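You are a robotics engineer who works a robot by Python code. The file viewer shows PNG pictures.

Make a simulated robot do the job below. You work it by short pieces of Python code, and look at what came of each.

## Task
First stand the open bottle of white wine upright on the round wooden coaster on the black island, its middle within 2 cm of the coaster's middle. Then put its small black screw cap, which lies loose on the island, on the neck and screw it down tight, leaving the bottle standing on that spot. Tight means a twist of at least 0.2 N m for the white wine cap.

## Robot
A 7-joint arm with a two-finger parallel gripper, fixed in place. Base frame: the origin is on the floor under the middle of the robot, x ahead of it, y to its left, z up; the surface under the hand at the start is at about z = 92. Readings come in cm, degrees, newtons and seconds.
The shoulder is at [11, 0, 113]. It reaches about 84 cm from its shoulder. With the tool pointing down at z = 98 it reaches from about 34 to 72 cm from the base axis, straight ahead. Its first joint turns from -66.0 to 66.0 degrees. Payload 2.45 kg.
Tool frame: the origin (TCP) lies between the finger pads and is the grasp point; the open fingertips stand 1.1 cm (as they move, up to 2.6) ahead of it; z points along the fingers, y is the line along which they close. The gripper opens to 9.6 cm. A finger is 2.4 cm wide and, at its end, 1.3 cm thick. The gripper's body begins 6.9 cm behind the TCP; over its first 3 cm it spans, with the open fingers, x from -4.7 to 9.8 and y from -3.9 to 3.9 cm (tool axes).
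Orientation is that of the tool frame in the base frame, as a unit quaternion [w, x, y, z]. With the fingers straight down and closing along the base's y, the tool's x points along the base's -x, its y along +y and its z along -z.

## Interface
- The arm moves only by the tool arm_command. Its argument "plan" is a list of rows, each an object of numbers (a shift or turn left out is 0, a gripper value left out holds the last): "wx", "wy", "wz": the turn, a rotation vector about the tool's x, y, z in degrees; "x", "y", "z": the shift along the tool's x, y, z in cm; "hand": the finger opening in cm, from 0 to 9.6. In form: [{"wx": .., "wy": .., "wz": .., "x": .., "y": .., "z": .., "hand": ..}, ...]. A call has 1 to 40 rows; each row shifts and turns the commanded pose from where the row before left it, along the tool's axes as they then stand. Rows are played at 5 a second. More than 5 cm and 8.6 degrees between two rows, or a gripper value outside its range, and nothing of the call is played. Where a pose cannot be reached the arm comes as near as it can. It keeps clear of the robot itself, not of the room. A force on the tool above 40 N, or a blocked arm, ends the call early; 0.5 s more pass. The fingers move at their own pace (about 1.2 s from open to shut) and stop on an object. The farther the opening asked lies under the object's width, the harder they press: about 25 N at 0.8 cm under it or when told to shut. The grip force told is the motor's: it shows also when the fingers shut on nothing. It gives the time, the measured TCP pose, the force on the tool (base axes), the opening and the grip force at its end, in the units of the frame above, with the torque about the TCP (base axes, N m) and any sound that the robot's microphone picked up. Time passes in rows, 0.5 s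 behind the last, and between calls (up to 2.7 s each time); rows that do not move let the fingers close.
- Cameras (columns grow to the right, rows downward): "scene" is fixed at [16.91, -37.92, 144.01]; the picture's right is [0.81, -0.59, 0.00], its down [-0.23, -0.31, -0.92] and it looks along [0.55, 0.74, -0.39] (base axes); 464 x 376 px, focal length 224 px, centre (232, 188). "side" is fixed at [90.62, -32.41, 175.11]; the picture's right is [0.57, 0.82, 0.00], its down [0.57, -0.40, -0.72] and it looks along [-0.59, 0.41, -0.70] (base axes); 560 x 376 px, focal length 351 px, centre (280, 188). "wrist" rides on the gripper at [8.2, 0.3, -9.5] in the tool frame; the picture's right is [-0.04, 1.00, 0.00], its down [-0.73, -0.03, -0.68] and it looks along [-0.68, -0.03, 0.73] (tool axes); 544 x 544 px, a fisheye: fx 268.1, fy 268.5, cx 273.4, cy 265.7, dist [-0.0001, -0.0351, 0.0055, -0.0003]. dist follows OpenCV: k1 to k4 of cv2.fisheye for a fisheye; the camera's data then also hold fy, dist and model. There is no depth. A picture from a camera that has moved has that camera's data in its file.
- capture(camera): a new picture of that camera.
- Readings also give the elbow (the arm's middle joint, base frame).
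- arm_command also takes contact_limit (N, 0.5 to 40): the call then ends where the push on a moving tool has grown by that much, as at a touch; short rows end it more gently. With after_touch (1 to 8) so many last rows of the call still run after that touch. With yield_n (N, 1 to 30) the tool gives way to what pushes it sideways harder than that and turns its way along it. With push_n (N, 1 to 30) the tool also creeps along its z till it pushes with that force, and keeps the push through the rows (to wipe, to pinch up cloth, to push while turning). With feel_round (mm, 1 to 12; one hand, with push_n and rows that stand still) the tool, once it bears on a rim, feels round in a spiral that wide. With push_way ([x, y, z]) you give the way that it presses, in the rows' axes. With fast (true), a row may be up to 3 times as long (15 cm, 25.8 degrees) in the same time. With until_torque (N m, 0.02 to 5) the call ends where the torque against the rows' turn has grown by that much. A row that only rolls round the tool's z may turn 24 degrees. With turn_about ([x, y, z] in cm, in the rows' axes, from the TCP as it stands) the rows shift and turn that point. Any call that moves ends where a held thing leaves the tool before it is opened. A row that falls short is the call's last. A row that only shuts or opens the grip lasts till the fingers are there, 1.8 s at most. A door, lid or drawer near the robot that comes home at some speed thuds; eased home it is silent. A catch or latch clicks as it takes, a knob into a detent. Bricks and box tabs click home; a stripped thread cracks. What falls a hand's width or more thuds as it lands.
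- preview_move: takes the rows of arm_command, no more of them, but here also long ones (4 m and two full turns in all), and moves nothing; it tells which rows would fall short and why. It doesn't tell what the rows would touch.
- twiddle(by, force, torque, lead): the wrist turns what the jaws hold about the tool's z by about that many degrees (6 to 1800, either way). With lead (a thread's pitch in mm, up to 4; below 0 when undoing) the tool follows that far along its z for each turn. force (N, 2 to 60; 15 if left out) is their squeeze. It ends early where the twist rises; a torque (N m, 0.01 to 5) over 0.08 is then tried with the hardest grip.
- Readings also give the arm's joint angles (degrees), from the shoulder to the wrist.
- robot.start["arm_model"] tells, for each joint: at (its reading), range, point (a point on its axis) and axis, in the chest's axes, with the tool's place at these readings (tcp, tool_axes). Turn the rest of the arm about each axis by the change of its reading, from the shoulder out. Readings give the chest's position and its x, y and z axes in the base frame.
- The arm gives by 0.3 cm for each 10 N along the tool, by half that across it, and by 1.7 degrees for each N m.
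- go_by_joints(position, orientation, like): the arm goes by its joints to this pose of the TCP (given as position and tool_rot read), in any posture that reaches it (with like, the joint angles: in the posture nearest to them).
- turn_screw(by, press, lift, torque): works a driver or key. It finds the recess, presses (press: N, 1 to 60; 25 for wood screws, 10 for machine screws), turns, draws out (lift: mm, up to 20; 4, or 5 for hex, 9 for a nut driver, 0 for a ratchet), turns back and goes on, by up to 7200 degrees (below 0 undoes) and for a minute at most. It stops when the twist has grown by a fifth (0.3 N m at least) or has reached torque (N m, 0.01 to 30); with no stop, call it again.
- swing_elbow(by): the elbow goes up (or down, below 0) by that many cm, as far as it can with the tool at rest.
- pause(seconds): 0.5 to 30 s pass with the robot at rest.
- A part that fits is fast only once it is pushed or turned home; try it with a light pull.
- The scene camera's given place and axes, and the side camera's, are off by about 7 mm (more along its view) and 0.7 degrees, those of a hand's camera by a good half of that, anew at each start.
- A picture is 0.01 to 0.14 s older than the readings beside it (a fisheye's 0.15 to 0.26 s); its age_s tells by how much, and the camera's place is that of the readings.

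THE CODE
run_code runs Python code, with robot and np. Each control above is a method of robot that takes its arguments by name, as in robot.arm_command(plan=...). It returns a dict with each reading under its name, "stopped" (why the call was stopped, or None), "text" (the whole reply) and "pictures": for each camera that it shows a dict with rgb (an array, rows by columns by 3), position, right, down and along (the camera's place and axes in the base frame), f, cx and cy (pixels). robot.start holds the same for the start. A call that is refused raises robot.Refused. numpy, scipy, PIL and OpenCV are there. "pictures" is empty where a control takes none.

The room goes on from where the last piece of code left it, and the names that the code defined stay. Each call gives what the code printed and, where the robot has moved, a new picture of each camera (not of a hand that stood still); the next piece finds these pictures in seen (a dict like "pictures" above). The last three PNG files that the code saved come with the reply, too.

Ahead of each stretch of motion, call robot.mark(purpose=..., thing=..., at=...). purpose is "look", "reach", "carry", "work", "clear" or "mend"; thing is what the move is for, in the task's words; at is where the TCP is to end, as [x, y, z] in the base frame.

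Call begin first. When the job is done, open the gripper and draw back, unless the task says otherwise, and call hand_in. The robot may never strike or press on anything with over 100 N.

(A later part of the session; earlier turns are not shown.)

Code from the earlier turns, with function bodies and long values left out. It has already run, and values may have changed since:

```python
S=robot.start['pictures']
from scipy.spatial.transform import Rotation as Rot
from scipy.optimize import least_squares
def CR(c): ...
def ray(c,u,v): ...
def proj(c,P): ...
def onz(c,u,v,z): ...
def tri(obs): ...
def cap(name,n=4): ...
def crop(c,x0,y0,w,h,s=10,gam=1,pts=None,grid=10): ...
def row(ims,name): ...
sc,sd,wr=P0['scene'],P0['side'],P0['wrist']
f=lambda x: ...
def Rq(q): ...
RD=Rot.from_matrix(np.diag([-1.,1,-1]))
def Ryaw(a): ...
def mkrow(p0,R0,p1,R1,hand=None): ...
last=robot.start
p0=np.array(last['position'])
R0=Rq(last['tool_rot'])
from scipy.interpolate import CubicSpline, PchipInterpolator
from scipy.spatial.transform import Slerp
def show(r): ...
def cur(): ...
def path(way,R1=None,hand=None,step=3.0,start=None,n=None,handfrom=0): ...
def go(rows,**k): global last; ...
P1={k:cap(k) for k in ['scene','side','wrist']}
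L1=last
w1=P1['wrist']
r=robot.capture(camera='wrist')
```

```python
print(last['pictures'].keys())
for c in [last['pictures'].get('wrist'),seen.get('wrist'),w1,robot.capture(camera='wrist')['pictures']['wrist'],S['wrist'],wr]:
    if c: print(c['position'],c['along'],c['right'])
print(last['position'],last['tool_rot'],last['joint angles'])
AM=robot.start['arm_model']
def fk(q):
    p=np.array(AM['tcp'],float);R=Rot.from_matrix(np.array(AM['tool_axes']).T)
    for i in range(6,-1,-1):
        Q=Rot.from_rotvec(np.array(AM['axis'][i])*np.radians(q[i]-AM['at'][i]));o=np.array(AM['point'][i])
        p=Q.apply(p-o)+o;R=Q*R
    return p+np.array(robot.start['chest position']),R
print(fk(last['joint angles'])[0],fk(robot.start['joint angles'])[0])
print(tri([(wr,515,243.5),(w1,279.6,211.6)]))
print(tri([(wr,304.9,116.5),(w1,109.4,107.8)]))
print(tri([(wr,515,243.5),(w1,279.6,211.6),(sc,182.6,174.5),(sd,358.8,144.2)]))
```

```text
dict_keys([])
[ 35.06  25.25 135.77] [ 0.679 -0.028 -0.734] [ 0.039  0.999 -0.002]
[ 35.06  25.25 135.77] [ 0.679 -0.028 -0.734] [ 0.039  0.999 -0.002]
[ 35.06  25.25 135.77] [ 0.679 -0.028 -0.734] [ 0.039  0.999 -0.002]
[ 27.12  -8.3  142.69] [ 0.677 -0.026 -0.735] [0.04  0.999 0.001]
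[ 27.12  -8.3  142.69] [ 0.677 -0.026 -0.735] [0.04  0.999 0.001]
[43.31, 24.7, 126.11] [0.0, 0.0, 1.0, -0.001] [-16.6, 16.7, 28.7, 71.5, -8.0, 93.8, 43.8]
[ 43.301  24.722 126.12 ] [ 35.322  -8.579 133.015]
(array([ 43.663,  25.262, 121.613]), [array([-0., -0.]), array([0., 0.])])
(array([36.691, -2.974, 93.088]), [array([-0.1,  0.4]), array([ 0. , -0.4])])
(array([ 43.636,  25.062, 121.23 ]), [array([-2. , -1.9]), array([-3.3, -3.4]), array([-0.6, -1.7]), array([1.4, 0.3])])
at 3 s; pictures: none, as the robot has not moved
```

```python
Rw0=Rot.from_matrix(np.array([[-0.0395,-0.734,-0.678],[0.9992,-0.030,-0.026],[-0.0013,-0.6785,0.7346]]));tw0=np.array([8.2,0.3,-9.5])
poses=[fk(robot.start['joint angles']),fk(L1['joint angles'])]
widths=[9.58,6.98]
print([ (RD.inv()*p[1]).as_rotvec(degrees=True) for p in poses])
# obs: (cam,pose,name,u,v,sigma)
OBS=[('scene',0,'tip++',197.0,172.3),('scene',0,'tip-+',208.3,170.3),('scene',0,'jt++',191.2,144.5),('scene',0,'jt+-',234,159.5),
('side',0,'tip++',238.3,128.7),('side',0,'tip-+',243.8,134.3),('side',0,'jt--',191.5,132.3),('side',0,'jt-+',247.7,112.7),
('scene',1,'tip++',172,166),('scene',1,'tip-+',178.5,165),('scene',1,'jt+-',181.5,156.3),('scene',1,'jt++',168.3,150.4),
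('side',1,'tip++',365.4,128.7),('side',1,'tip-+',372,133),('side',1,'jt--',350.3,128.7),('side',1,'jt-+',380.3,115.2),
('wrist',0,'jt+-',115.2,291.8),('wrist',0,'jt++',437.8,282.2),('wrist',0,'tip+-',175.2,221.5),('wrist',0,'tip--',187.2,256.8),('wrist',0,'tip++',373.2,214.8),('wrist',0,'tip-+',365.5,251.8),
('wrist',1,'tip+-',204.8,209.4),('wrist',1,'tip--',213,246),('wrist',1,'tip++',343.8,204.4),('wrist',1,'tip-+',338.5,241.6),('wrist',1,'jt+-',150.8,273.6),('wrist',1,'jt++',400.5,265.5),
('wrist',0,'mouth',515,243.5),('wrist',1,'mouth',279.6,210.6),('scene',0,'mouth',182.6,174.2),('side',0,'mouth',358.8,144.2),
('wrist',0,'cap',304.9,116.5),('wrist',1,'cap',109.4,107.8),('scene',0,'cap',214.3,315.4),('side',0,'cap',255.3,244.3),
('wrist',0,'coaster',330.2,230.6),('scene',0,'coaster',270,262),('side',0,'coaster',333.9,305)]
def mkcam(base,R,t):
    c=dict(base);M=R.as_matrix();c.update(position=np.array(t),right=M[:,0],down=M[:,1],along=M[:,2]);return c
WP=dict(mouth=[43.6,25,121.5],cap=[36.7,-3,93],coaster=[63,3.5,92])
def BA(verbose=True):
    global CAL
    names=list(WP);nP=len(poses)
    def unpack(x):
        d={};i=0
        for k in ['scene','side','wrist']: d[k]=x[i:i+6];i+=6
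        d['g']=x[i:i+5];i+=5
        d['zt']=x[i:i+nP];i+=nP
        d['dp']=x[i:i+6*nP].reshape(-1,6);i+=6*nP
        d['pts']={n:x[i+3*j:i+3*j+3] for j,n in enumerate(names)}
        return d
    def res(x,vb=False):
        d=unpack(x);r=[]
        PP=[(p+e[:3],R*Rot.from_rotvec(e[3:],degrees=True)) for (p,R),e in zip(poses,d['dp'])]
        C={k:mkcam(S[k],Rot.from_matrix(CR(S[k]))*Rot.from_rotvec(d[k][3:],degrees=True),S[k]['position']+d[k][:3]) for k in['scene','side']}
        Rw=Rw0*Rot.from_rotvec(d['wrist'][3:],degrees=True);tw=tw0+d['wrist'][:3]
        W=[mkcam(S['wrist'],R*Rw,p+R.apply(tw)) for p,R in PP]
        for cam,i,n,u,v in OBS:
            c=W[i] if cam=='wrist' else C[cam]
            if n in d['pts']:X=d['pts'][n]
            else:
                sx=1 if n[-2]=='+' else -1;sy=1 if n[-1]=='+' else -1;g=d['g']
                X=[sx*g[0],sy*(widths[i]/2+g[4]),d['zt'][i]] if n[:3]=='tip' else [sx*g[1],sy*(widths[i]/2+g[2]),d['zt'][i]-g[3]]
                X=PP[i][0]+PP[i][1].apply(X)
            e=proj(c,X)-[u,v];r+=list(e/0.5)
            if vb and np.abs(e).max()>0.7:print(cam,i,n,e)
        for k,a,b in(('scene',.6,.6),('side',.6,.6),('wrist',.3,.35)): r+=list(d[k][:3]/a)+list(d[k][3:]/b)
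        r+=list((d['dp']/[.06,.06,.06,.12,.12,.12]).ravel());r+=[(d['zt'][0]-1.1)/.1,d['g'][4]/.05]
        if vb:return d,C,Rw,tw,W
        return np.array(r)
    x0=np.r_[np.zeros(18),1.1,1.4,1,4.5,0,np.full(nP,2.),np.zeros(6*nP),np.ravel([WP[n] for n in names])]
    s=least_squares(res,x0,loss='soft_l1',f_scale=2)
    d,C,Rw,tw,W=res(s.x,True);CAL=dict(d=d,C=C,Rw=Rw,tw=tw,W=W)
    sg=unpack(np.sqrt(np.diag(np.linalg.inv(s.jac.T@s.jac))))
    print(s.cost,d,'\nsig',sg['pts'],sg['wrist'])
BA()
```

```text
[array([ 0.025,  0.025, -0.002]), array([0.096, 0.018, 0.056])]
wrist 0 tip+- [ 0.856 -0.017]
wrist 0 tip-- [-0.124  0.799]
13.374896261813927 {'scene': array([-0.258,  0.318,  0.341,  0.456,  0.419,  0.265]), 'side': array([ 0.18 , -0.073,  0.063,  0.016,  0.212, -0.288]), 'wrist': array([-0.343, -0.099, -0.068,  0.08 ,  0.081,  0.066]), 'g': array([1.181, 1.28 , 1.328, 4.736, 0.045]), 'zt': array([1.119, 2.086]), 'dp': array([[ 0.012,  0.013, -0.008, -0.016, -0.025, -0.035],
       [-0.011, -0.015,  0.004,  0.038,  0.032,  0.025]]), 'pts': {'mouth': array([ 43.831,  24.978, 121.682]), 'cap': array([36.894, -2.931, 93.361]), 'coaster': array([63.425,  3.695, 92.097])}} 
sig {'mouth': array([0.085, 0.068, 0.143]), 'cap': array([0.165, 0.119, 0.229]), 'coaster': array([0.202, 0.172, 0.302])} [0.071 0.04  0.113 0.24  0.163 0.071]
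at 3 s; pictures: none, as the robot has not moved
```

```python
def cur(): return fk(last['joint angles'])
def go(rows,**k):
    global last
    last=robot.arm_command(plan=rows,**k);rep()
    return last
def rep():
    print('\n'.join(l for l in last['text'].split('\n') if not l.startswith(('chest','elbow'))))
    p,R=cur();print('FK',p,(R*RD.inv()).as_euler('zyx',degrees=True))
def wcam(c=None,L=None):
    p,R=fk((L or last)['joint angles'])
    return mkcam(c or S['wrist'],R*CAL['Rw'],p+R.apply(CAL['tw']))
robot.mark(purpose='reach',thing='bottle of white wine',at=[43.83,24.98,119.7])
rows=path([(43.83,24.98,119.7)],RD,hand=5,step=2)
go(rows+[{'hand':0},{}])
P2={k:cap(k) for k in ['scene','side','wrist']};L2=last
row([crop(P2['wrist'],172,160,200,200,5,.8)],'a.png')
row([crop(P2['scene'],158,150,50,50,14,.8),crop(P2['side'],330,118,55,55,14,.7)],'b.png')
```

```text
time_s: 5.7
position: [43.93, 25.01, 119.87]
tool_rot: [0.001, 0.001, 1.0, 0.0]
force: [0.1, -1.3, 0.0]
mean force: [-0.28, -0.8, 0.37]
torque: [-0.04, 0.0, 0.01]
width: 3.0
gripper_force: 24.8
joint angles: [-15.8, 17.2, 27.9, 83.1, -8.0, 81.5, 43.9]
joints allow a turn about the tool's z of: [130.0, -250.0]
FK [ 43.913  24.949 119.752] [-0.11  -0.108  0.148]
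at 6 s; pictures: scene, wrist, side, a.png, b.png
```

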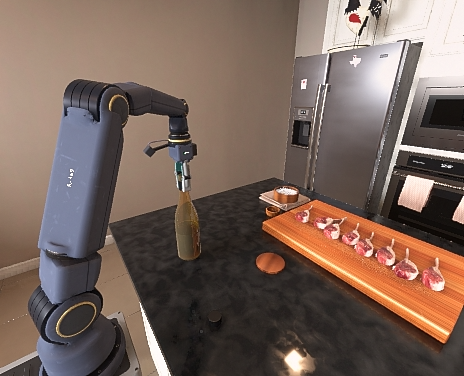

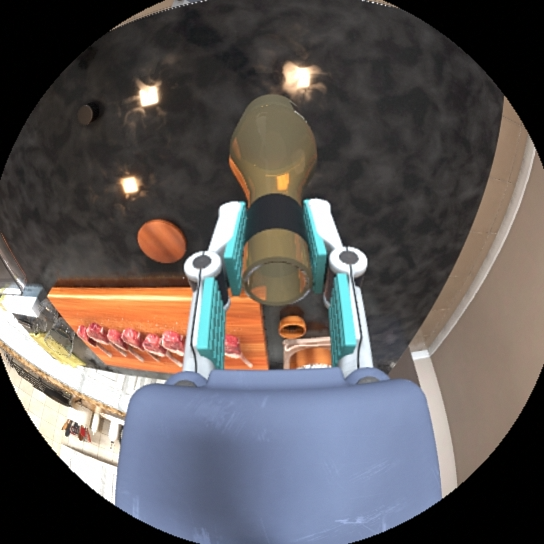

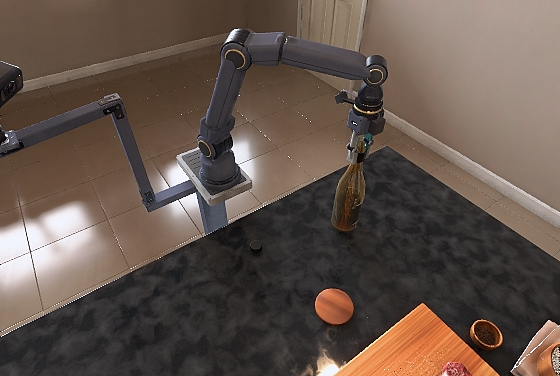

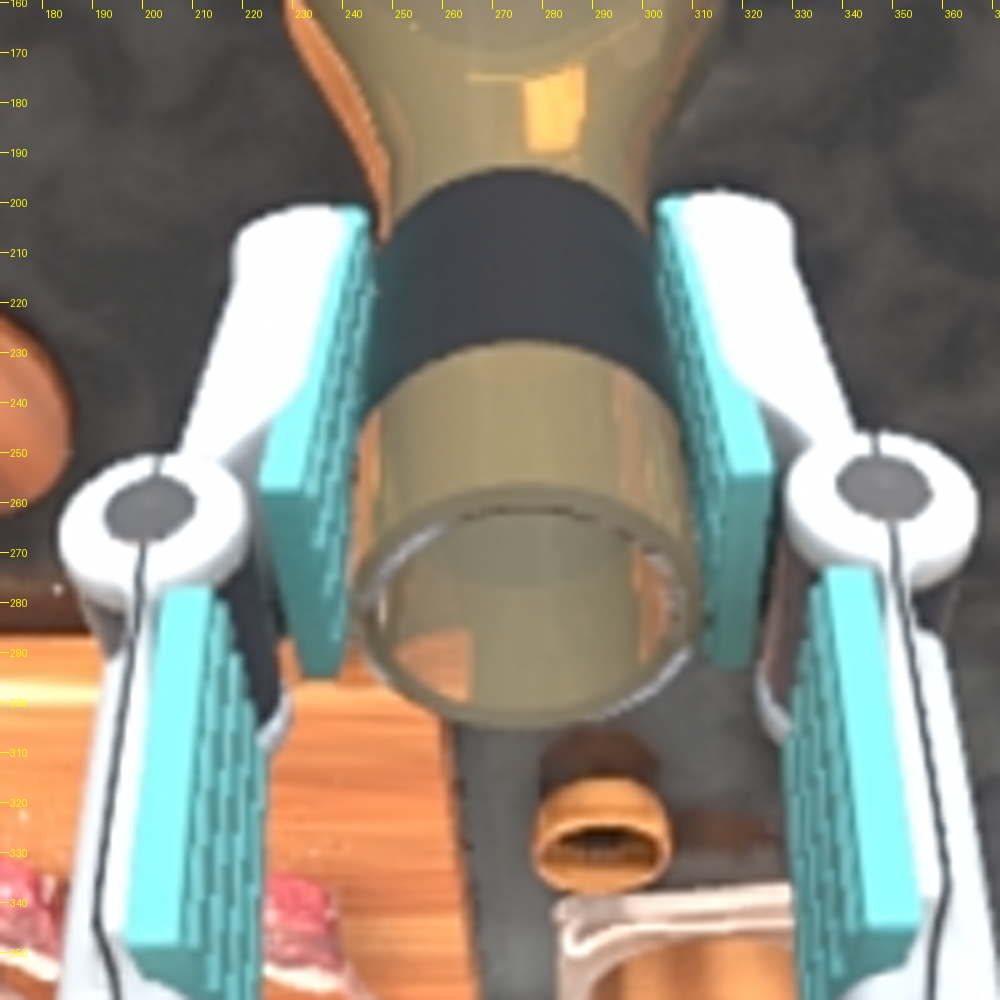

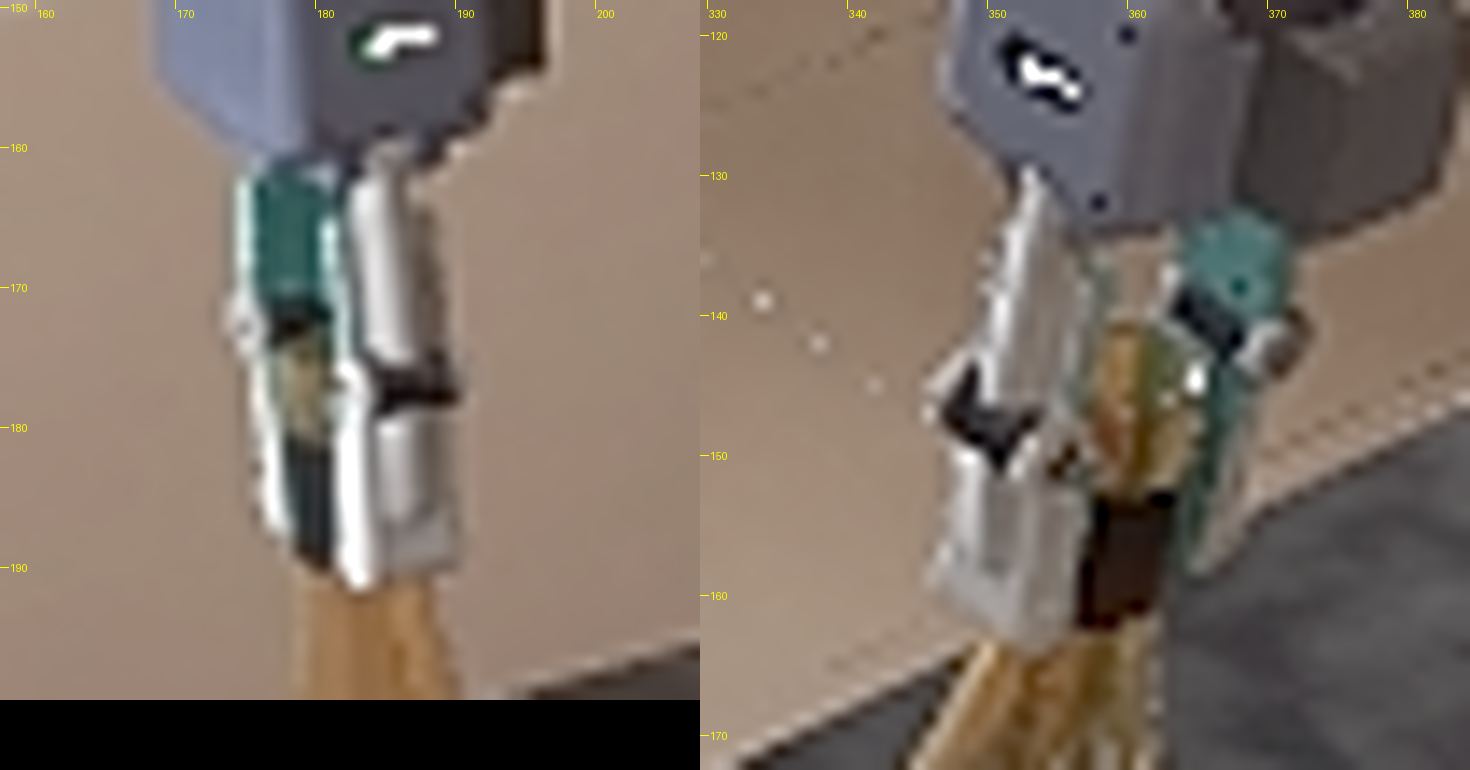

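```python
from scipy.ndimage import map_coordinates, gaussian_filter
def circ(P,r,ang):
    a=np.radians(ang);return np.array(P)+r*np.stack([np.cos(a),np.sin(a),0*a],1)
def edges(c,P,r,ang,w=3):
    im=gaussian_filter(np.asarray(c['rgb'],float),(.6,.6,0))
    q=proj(c,circ(P,r,ang));t=proj(c,circ(P,r,ang+.5))-q;n=np.stack([t[:,1],-t[:,0]],1);n/=np.linalg.norm(n,axis=1)[:,None]
    s=np.arange(-w,w+.01,.1);o=[]
    pts=q[:,None]+s[None,:,None]*n[:,None]
    v=np.stack([map_coordinates(im[...,k],[pts[...,1],pts[...,0]],order=3) for k in range(3)],-1)
    g=np.linalg.norm(np.gradient(v,axis=1),axis=2);j=g.argmax(1)
    return pts[np.arange(len(q)),j]
def fitcirc(c,pts,z):
    X=np.array([onz(c,u,v,z)[:2] for u,v in pts])
    s=least_squares(lambda x:np.linalg.norm(X-x[:2],axis=1)-x[2],[*X.mean(0),1.5],loss='soft_l1',f_scale=.03)
    return s.x,np.std(s.fun)
w2=wcam(P2['wrist'],L2);w1c=wcam(w1,L1);w0c=wcam(wr,robot.start)
def fixc(c,k):
    d=dict(CAL['C'][k]);d['rgb']=c['rgb'];return d
A=np.arange(0,360,10.)
for c in (w0c,w2,fixc(sc,'scene'),fixc(sd,'side')):
    e=edges(c,[63.4,3.7,92.1],5,A,4)
    x=fitcirc(c,e,92.1);print('coaster',x,proj(c,np.r_[x[0][:2],92.1]))
for c in (w0c,w1c,w2):
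    e=edges(c,[36.9,-2.93,93.36],1.7,A,2)
    x=fitcirc(c,e,93.36);print('cap',x,proj(c,np.r_[x[0][:2],93.36]))
ims=[]
for c in (w1c,w2):
    pts=np.vstack([proj(c,circ([43.83,24.98,z],r,A)) for z,r in((121.68,1.43),(119.5,1.5),(117,1.5))])
    ims.append(crop(c,225,155,100,160,7,.8,pts))
row(ims,'a.png')
```

```text
coaster (array([63.494,  3.608,  4.935]), np.float64(0.11315972519640845)) [330.257 231.037]
coaster (array([63.658,  3.291,  4.938]), np.float64(0.2620593533672194)) [160.718 242.782]
coaster (array([63.505,  3.792,  4.934]), np.float64(0.19030094844889453)) [269.764 261.569]
coaster (array([63.429,  3.762,  4.858]), np.float64(0.03765104627113313)) [333.714 305.2  ]
cap (array([36.893, -2.962,  1.645]), np.float64(0.034767566462956284)) [305.02  116.754]
cap (array([37.012, -2.855,  1.609]), np.float64(0.018466588998088656)) [109.362 107.98 ]
cap (array([36.88 , -3.208,  1.627]), np.float64(0.05149276123634096)) [ 84.598 114.344]
at 6 s; pictures: a.png
```

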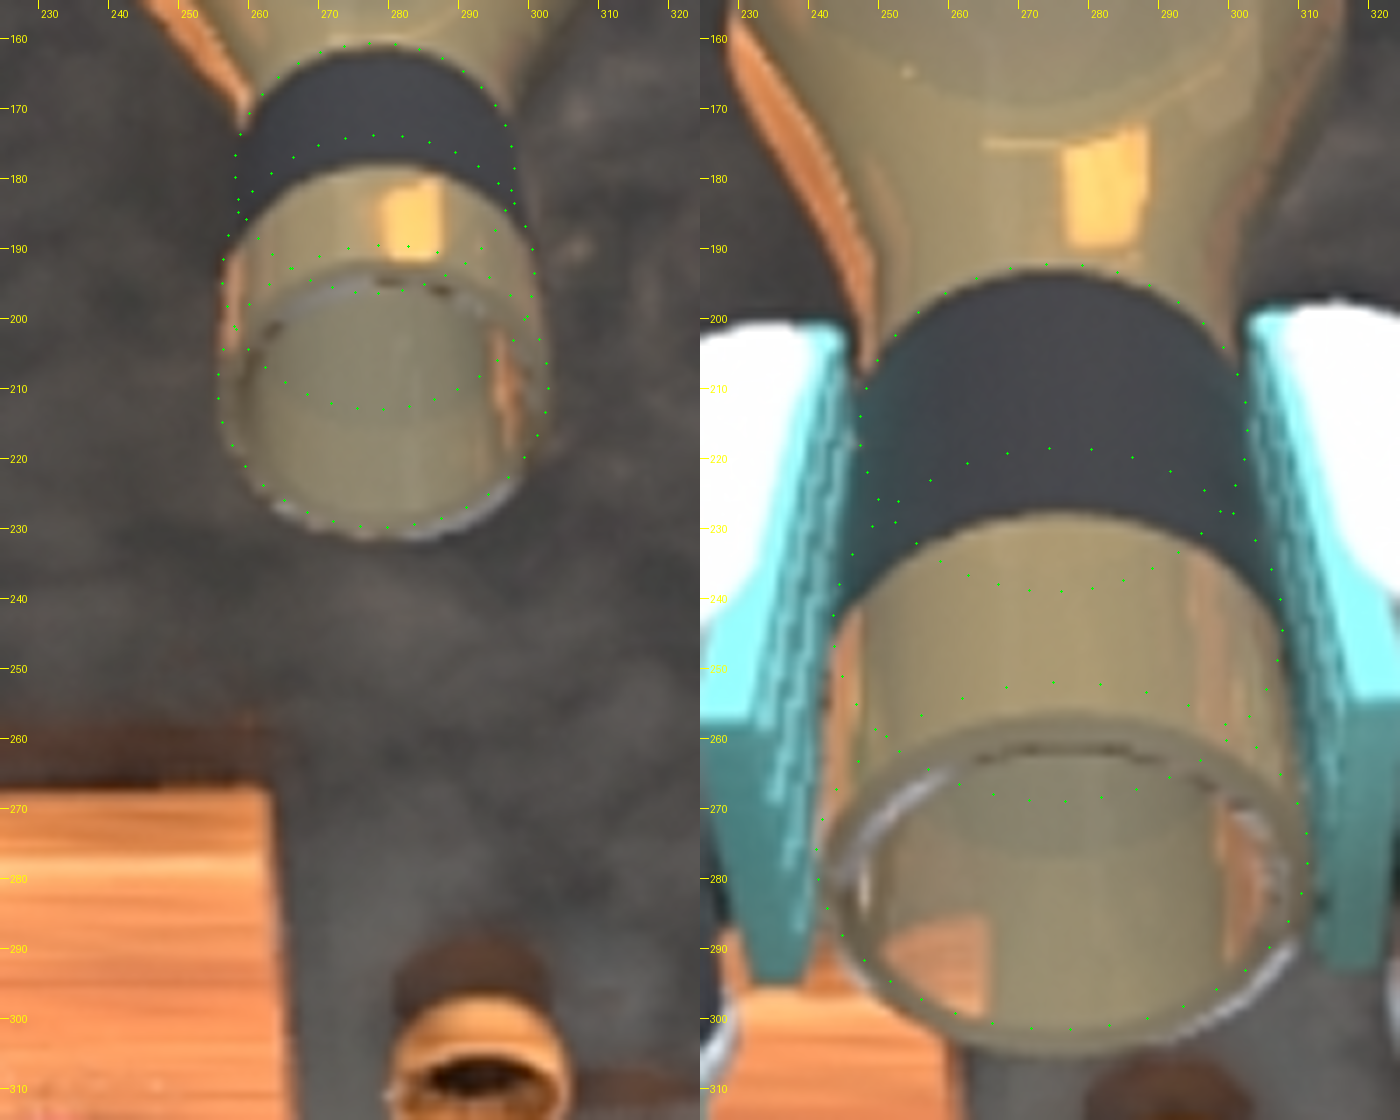

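```python
p0,R0=cur()
for P in [(62.4,3.55,126),(62.4,3.55,126.5),(62.4,3.55,127)]:
    print(P,robot.preview_move(plan=[mkrow(p0,R0,P,RD)])['text'][:120])
robot.mark(purpose='carry',thing='bottle of white wine',at=[62.4,3.55,121.6])
go(path([(44.1,24.75,122.2),(47,21.5,123.3),(60,6.3,123.2),(62.4,3.55,121.8)],RD,step=2.6)+[{},{}])
P3={k:cap(k) for k in ['scene','side','wrist']};L3=last
row([crop(P3['wrist'],192,80,170,240,4,.8)],'a.png')
row([crop(P3['scene'],245,155,60,125,8,.8),crop(P3['side'],305,195,85,135,8,.7)],'b.png')
```

```text
(62.4, 3.55, 126) every row is in reach
(62.4, 3.55, 126.5) every row is in reach
(62.4, 3.55, 127) would fall short: row 1 (row 1: joint 6 at its end (1 is at the shoulder); short by 0.8 cm and 0.0 degrees; no clear pos
time_s: 9.8
position: [62.64, 3.73, 121.81]
tool_rot: [0.001, 0.0, 1.0, 0.001]
force: [0.7, 0.5, -7.9]
mean force: [0.24, 0.04, -8.64]
torque: [0.01, -0.01, 0.01]
width: 3.0
gripper_force: 25.2
joint angles: [3.2, 40.6, 18.6, 41.0, -12.0, 99.5, 9.2]
joints allow a turn about the tool's z of: [170.0, -190.0]
FK [ 62.647   3.667 121.716] [-0.121 -0.166  0.177]
at 10 s; pictures: scene, wrist, side, a.png, b.png
```

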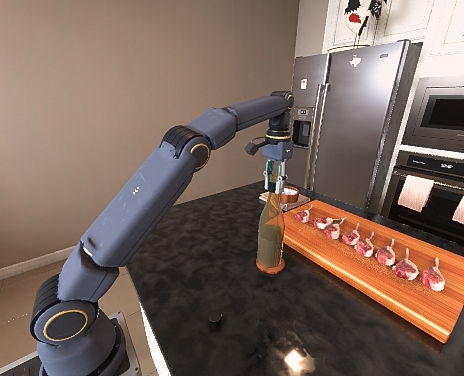

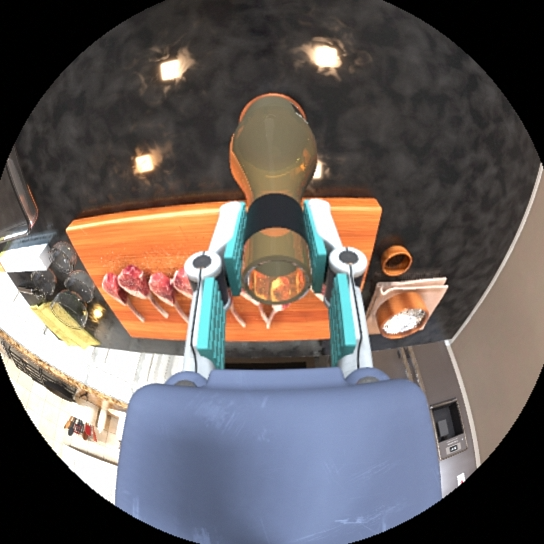

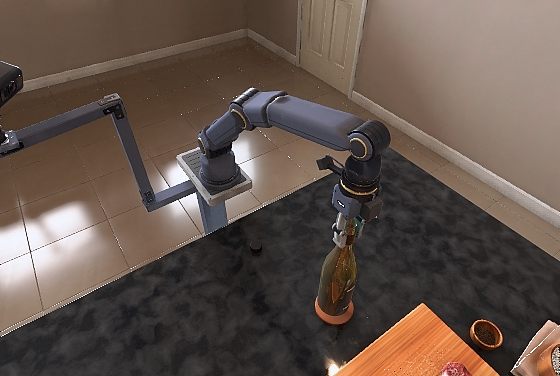

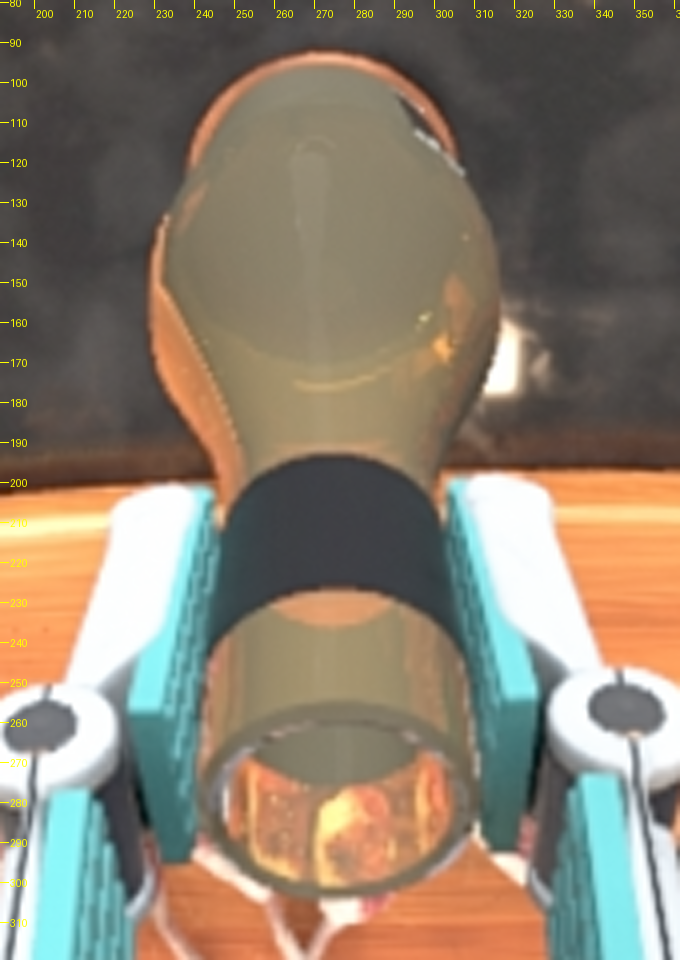

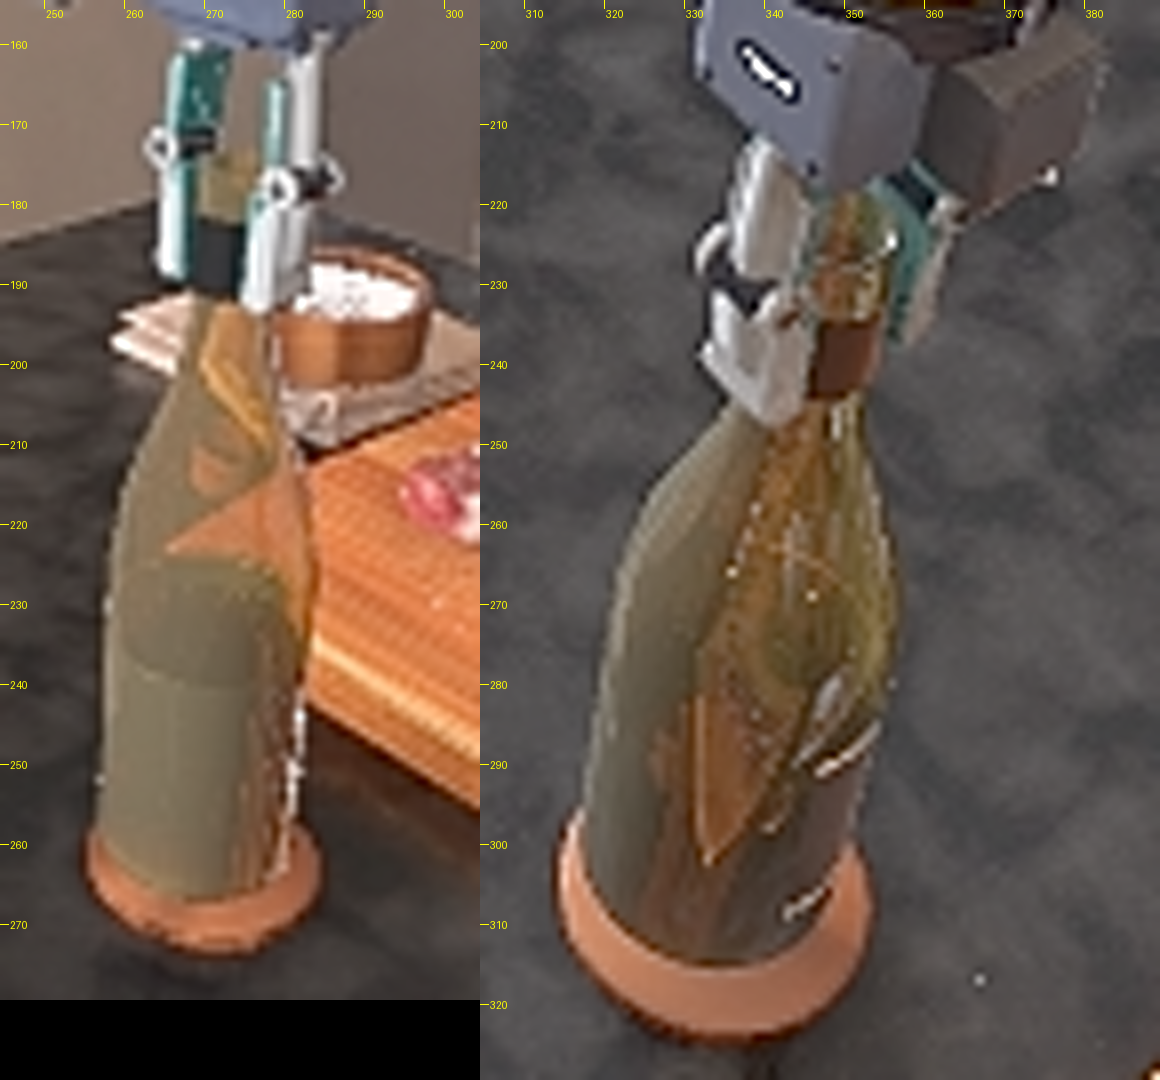

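```python
robot.mark(purpose='carry',thing='bottle of white wine',at=[62.45,3.6,120.1])
rows=[{'x':.1,'y':-.03,'z':.4},{'x':.1,'y':-.03,'z':.35},{'z':.25}]+[{'z':.15}]*10
go(rows,contact_limit=6)
P4={k:cap(k) for k in ['scene','side','wrist']};L4=last
row([crop(P4['wrist'],192,80,170,240,4,.8),crop(P4['scene'],245,155,60,125,8,.8),crop(P4['side'],305,195,85,135,8,.7)],'b.png')
```

```text
time_s: 11.3
position: [62.29, 3.66, 120.91]
tool_rot: [0.001, 0.0, 1.0, 0.001]
force: [0.1, 0.5, -8.8]
torque: [-0.01, 0.03, 0.01]
width: 3.0
gripper_force: 25.0
joint angles: [3.8, 39.2, 18.6, 45.1, -11.6, 96.9, 9.4]
joints allow a turn about the tool's z of: [170.0, -190.0]
stopped in row 5: the force on the tool changed by as much as was asked; the commanded pose now lies on the row's line, as far along as the tool got
FK [ 62.359   3.671 120.934] [-0.03  -0.126  0.136]
at 12 s; pictures: scene, wrist, side, b.png
```

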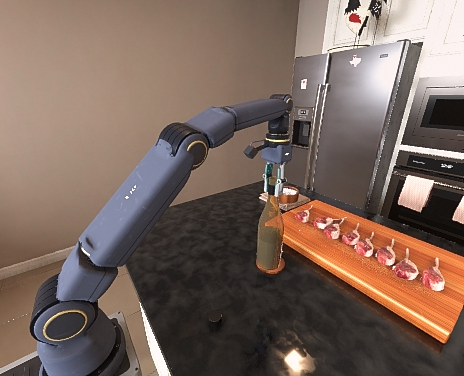

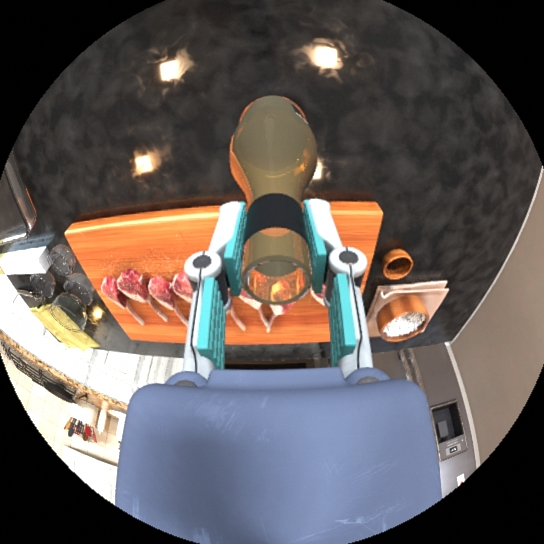

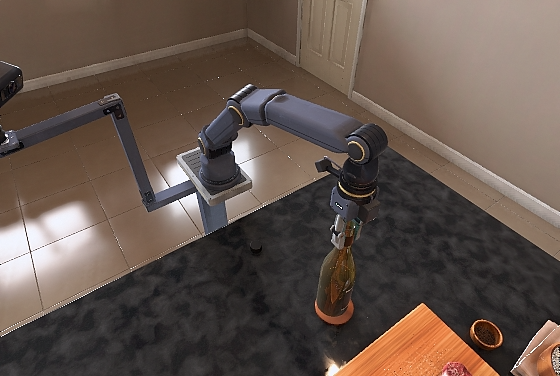

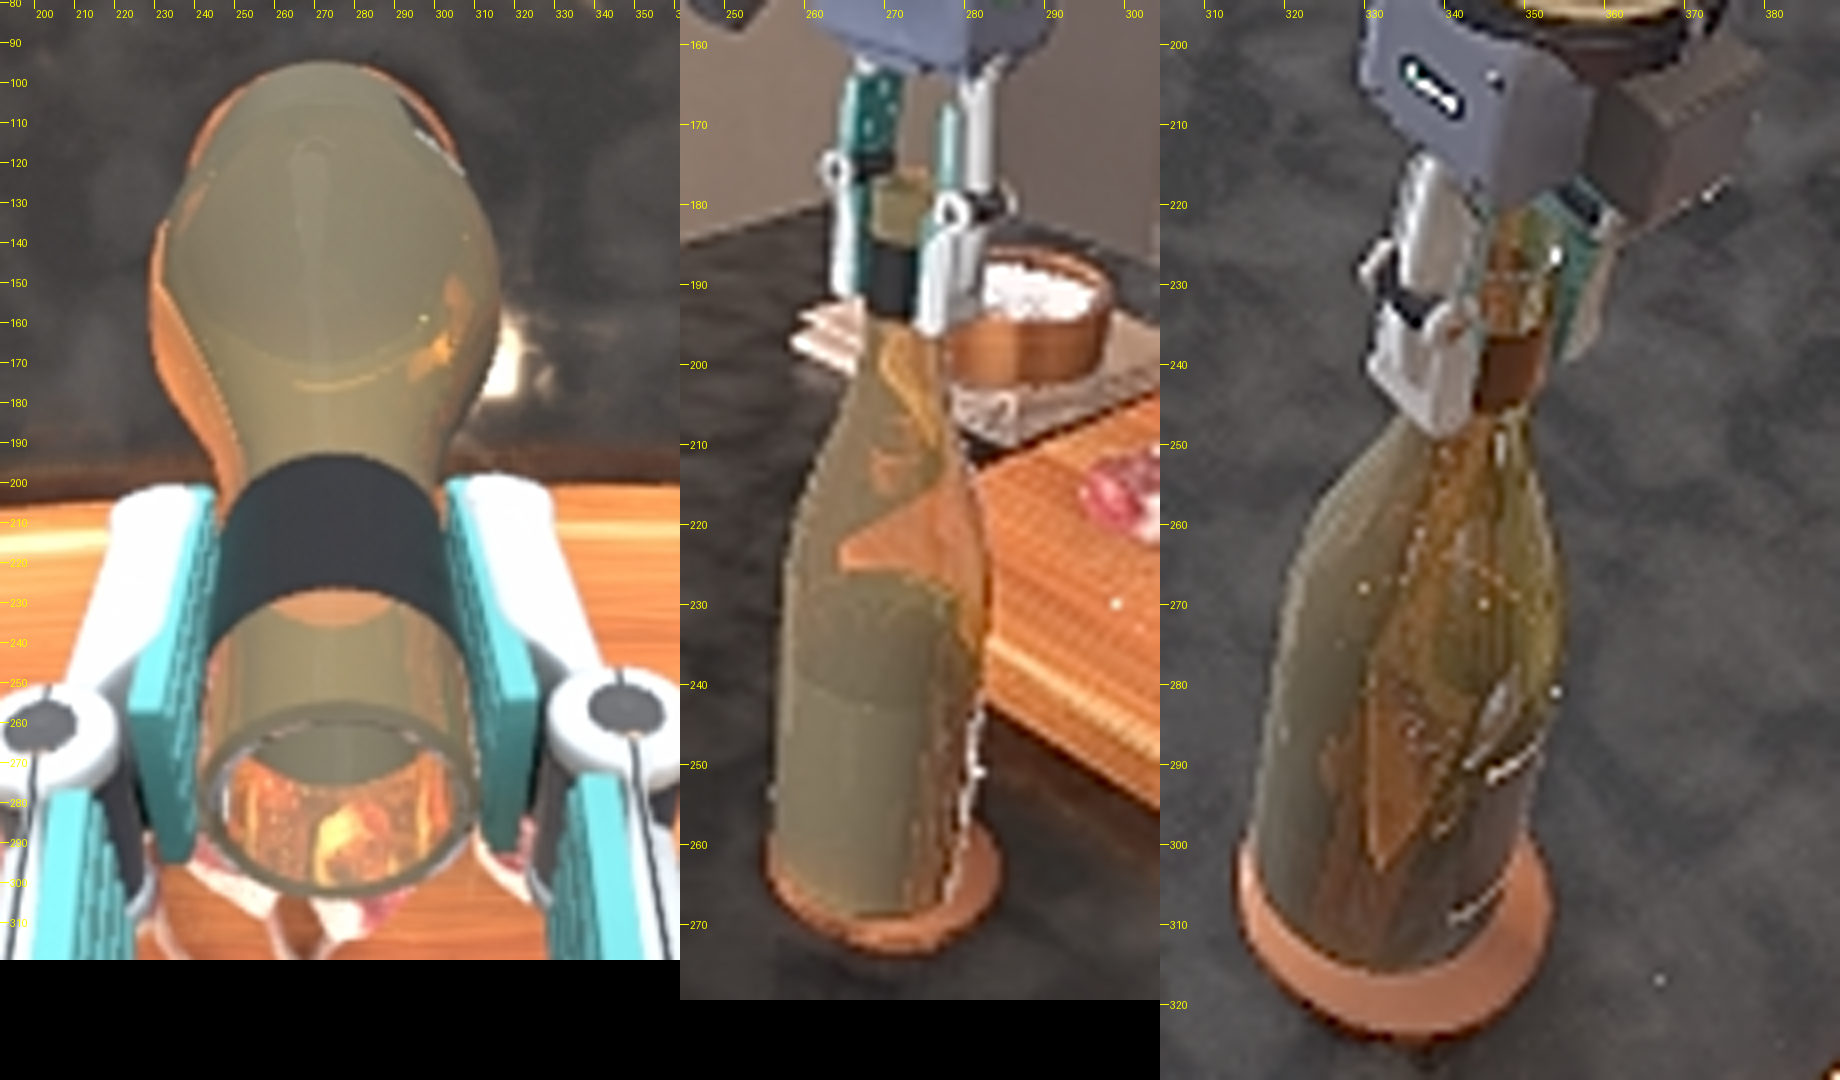

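```python
robot.mark(purpose='carry',thing='bottle of white wine',at=[62.36,3.67,120.6])
go([{'z':.2},{'z':.13},{},{}])
P4={k:cap(k) for k in ['scene','side','wrist']};L4=last
row([crop(P4['wrist'],192,80,170,240,4,.8),crop(P4['scene'],245,155,60,125,8,.8),crop(P4['side'],305,195,85,135,8,.7)],'b.png')
```

```text
time_s: 12.8
position: [62.29, 3.68, 120.9]
tool_rot: [0.002, 0.0, 1.0, 0.0]
force: [1.6, 0.0, -1.5]
mean force: [1.25, -0.01, -1.58]
torque: [0.0, -0.01, -0.02]
width: 3.0
gripper_force: 24.9
joint angles: [3.8, 39.1, 18.6, 45.4, -11.6, 96.6, 9.5]
joints allow a turn about the tool's z of: [170.0, -190.0]
FK [ 62.375   3.707 120.873] [-0.07  -0.233  0.123]
at 14 s; pictures: scene, wrist, side, b.png
```

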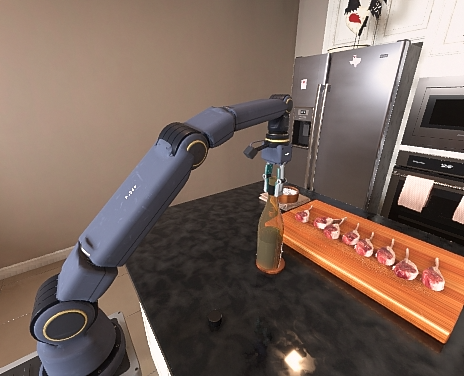

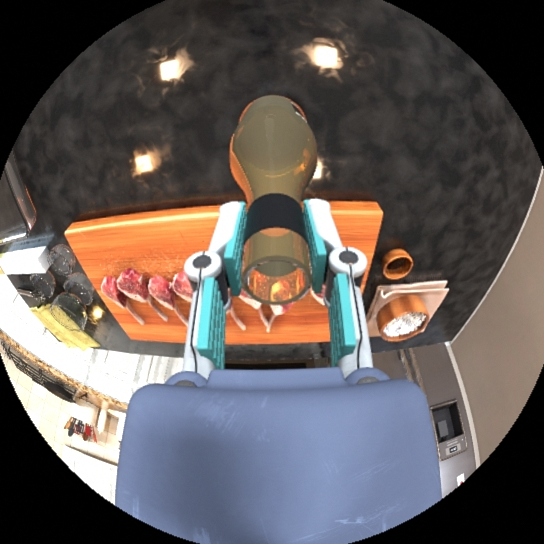

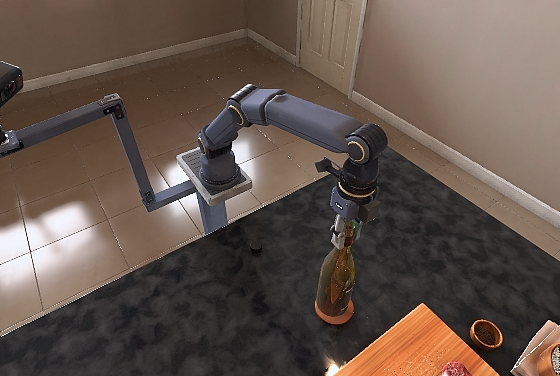

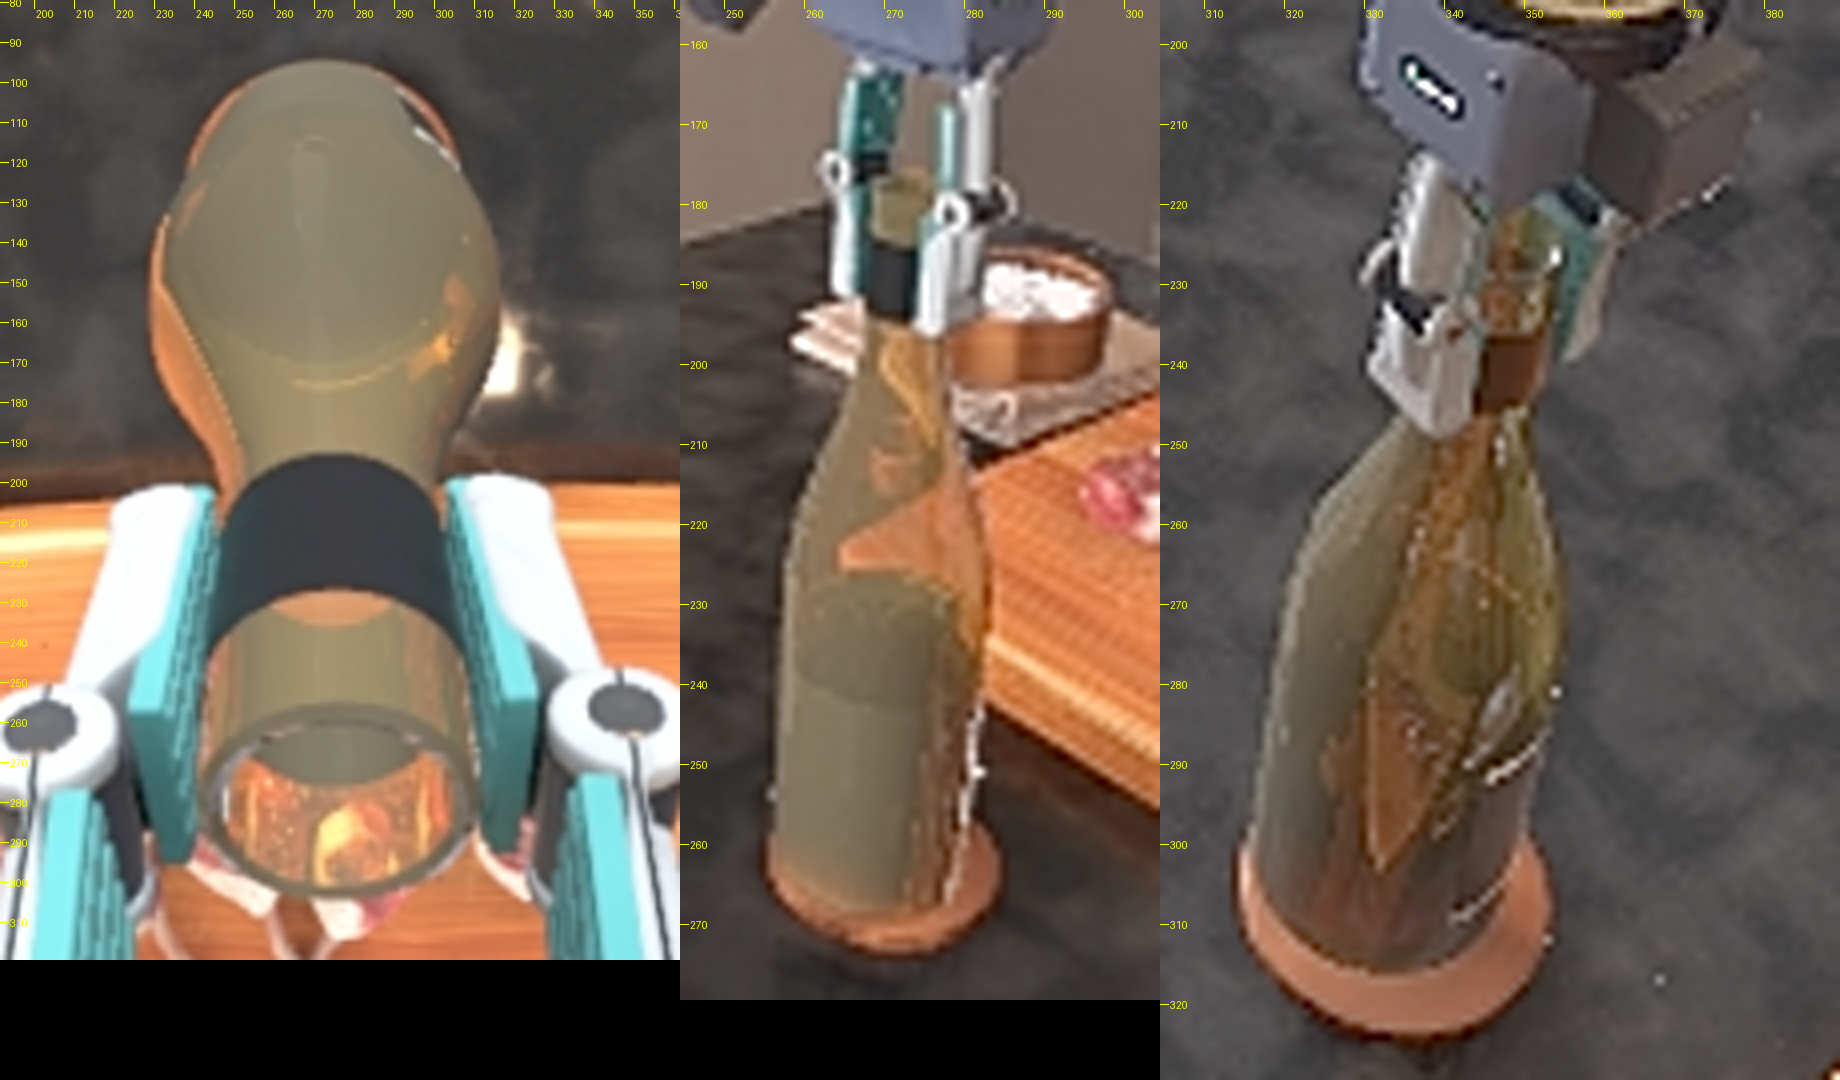

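```python
robot.mark(purpose='clear',thing='bottle of white wine',at=[57.5,3.6,123])
go([{'hand':6.5}]+path([(57.5,3.6,123)],RD,step=2.2))
P5={k:cap(k) for k in ['scene','side','wrist']};L5=last
row([crop(P5['wrist'],192,110,170,240,4,.8),crop(P5['scene'],245,155,60,125,8,.8),crop(P5['side'],305,195,85,135,8,.7)],'b.png')
```

```text
time_s: 16.6
position: [57.5, 3.52, 122.73]
tool_rot: [-0.004, 0.0, 1.0, 0.001]
force: [-0.1, 0.6, 0.5]
torque: [0.0, -0.03, 0.03]
width: 6.48
gripper_force: 0.0
joint angles: [6.8, 28.0, 19.3, 60.5, -8.8, 93.2, 10.0]
joints allow a turn about the tool's z of: [170.0, -200.0]
FK [ 57.485   3.581 122.702] [-0.059  0.401  0.063]
at 17 s; pictures: scene, wrist, side, b.png
```

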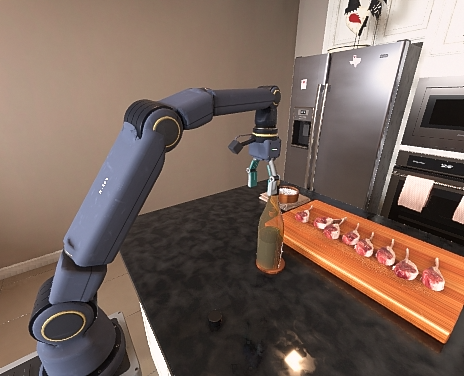

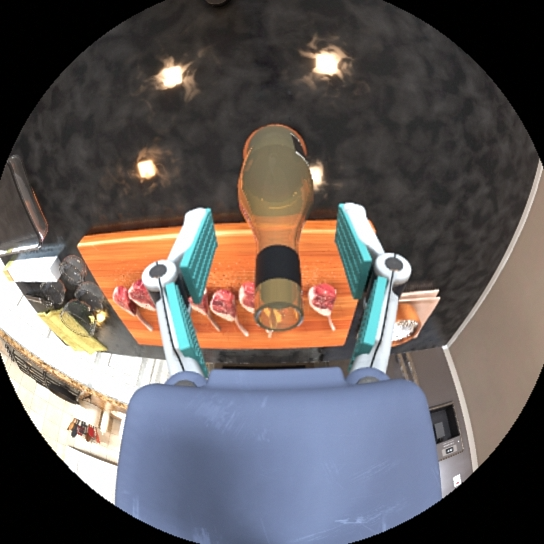

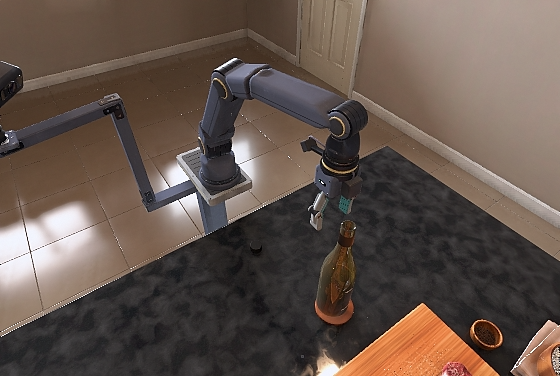

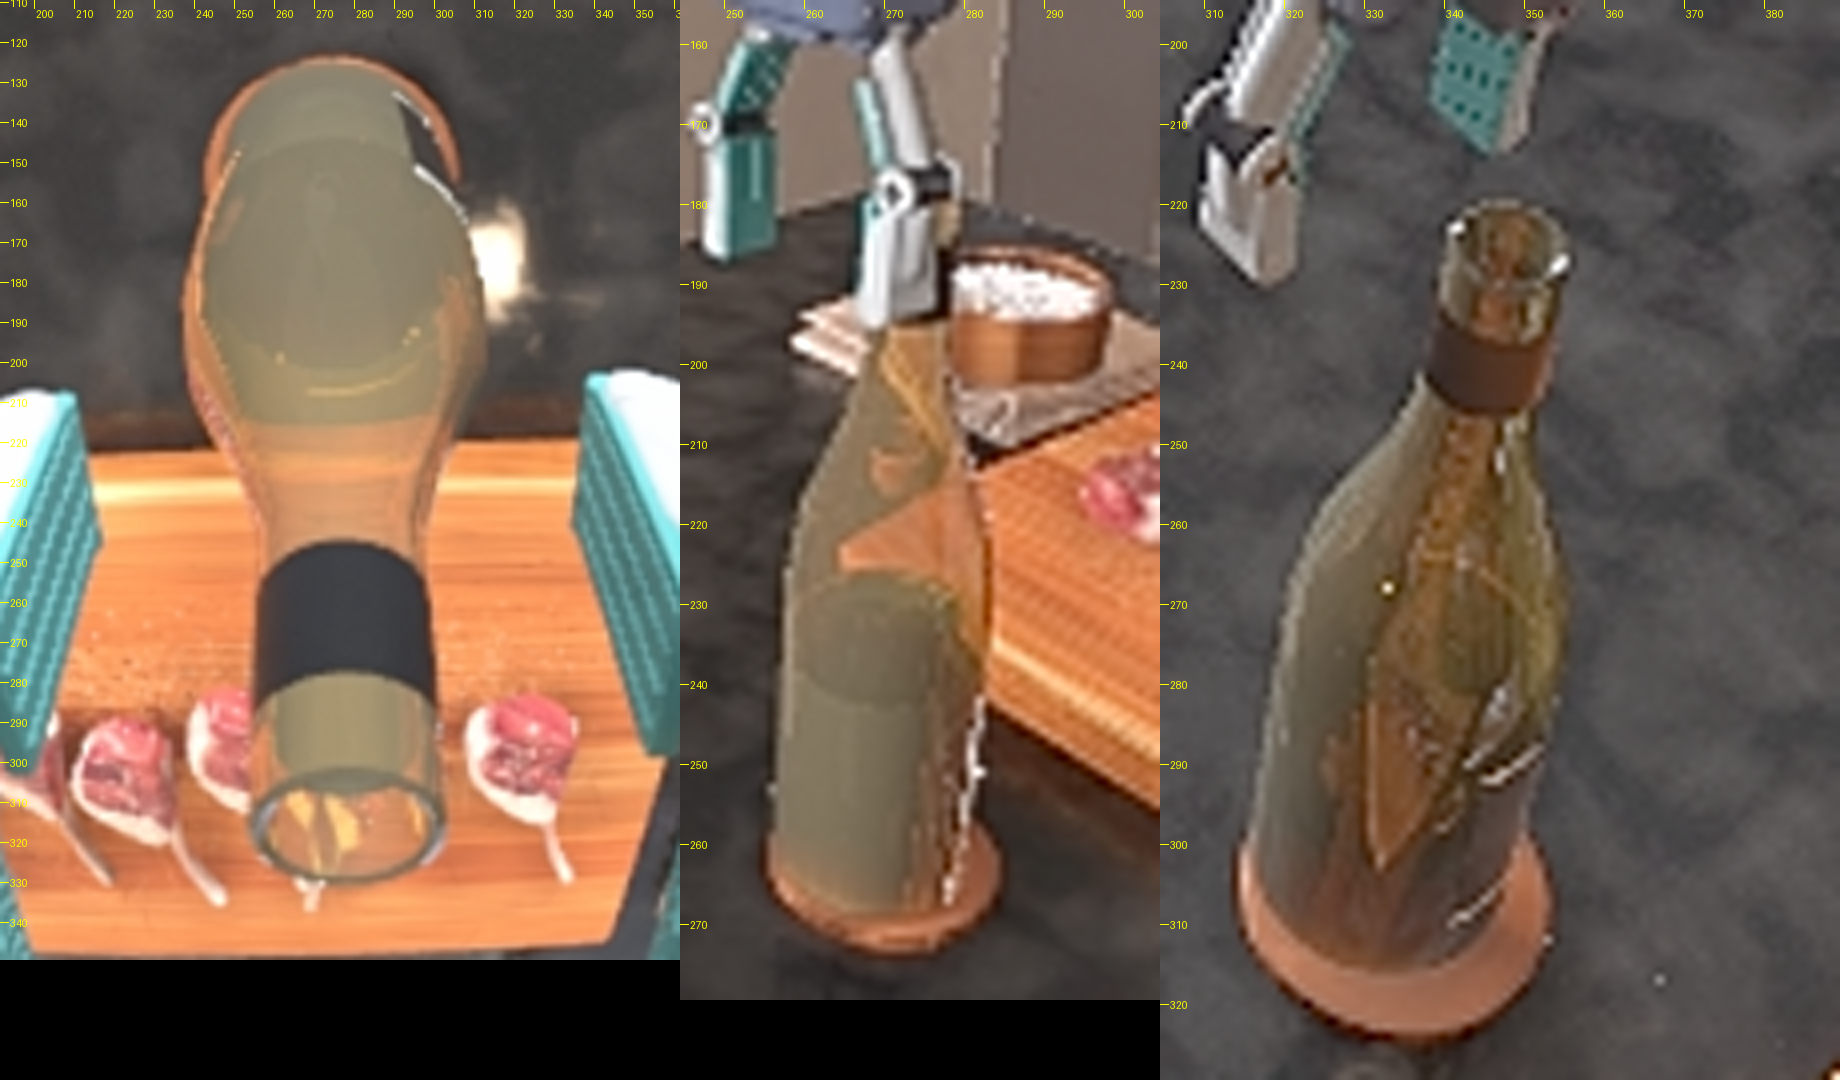

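```python
robot.mark(purpose='reach',thing='black screw cap',at=[36.9,-3.0,97.8])
rows=path([(46,0.3,116),(38,-2.6,103),(36.9,-3.0,97.8)],Ryaw(85),hand=5.5,step=3.6)
print(len(rows),robot.preview_move(plan=rows+[{'z':3.8}])['text'])
go(rows+[{}])
P6={k:cap(k) for k in ['scene','side','wrist']};L6=last
row([crop(P6['wrist'],192,150,170,130,7,.6)],'a.png')
row([crop(P6['scene'],180,270,70,70,11,.6),crop(P6['side'],225,200,70,70,11,.6)],'b.png')
```

```text
18 every row is in reach
time_s: 20.6
position: [36.71, -3.25, 97.8]
tool_rot: [0.0, -0.676, 0.737, -0.003]
force: [0.1, 0.3, 0.7]
torque: [-0.01, -0.04, 0.0]
width: 5.48
gripper_force: 0.0
joint angles: [24.5, 11.7, 18.9, 139.6, -8.0, 29.4, -84.1]
joints allow a turn about the tool's z of: [330.0, -110.0]
FK [36.757 -3.163 97.765] [85.1   -0.136 -0.173]
at 21 s; pictures: scene, wrist, side, a.png, b.png
```

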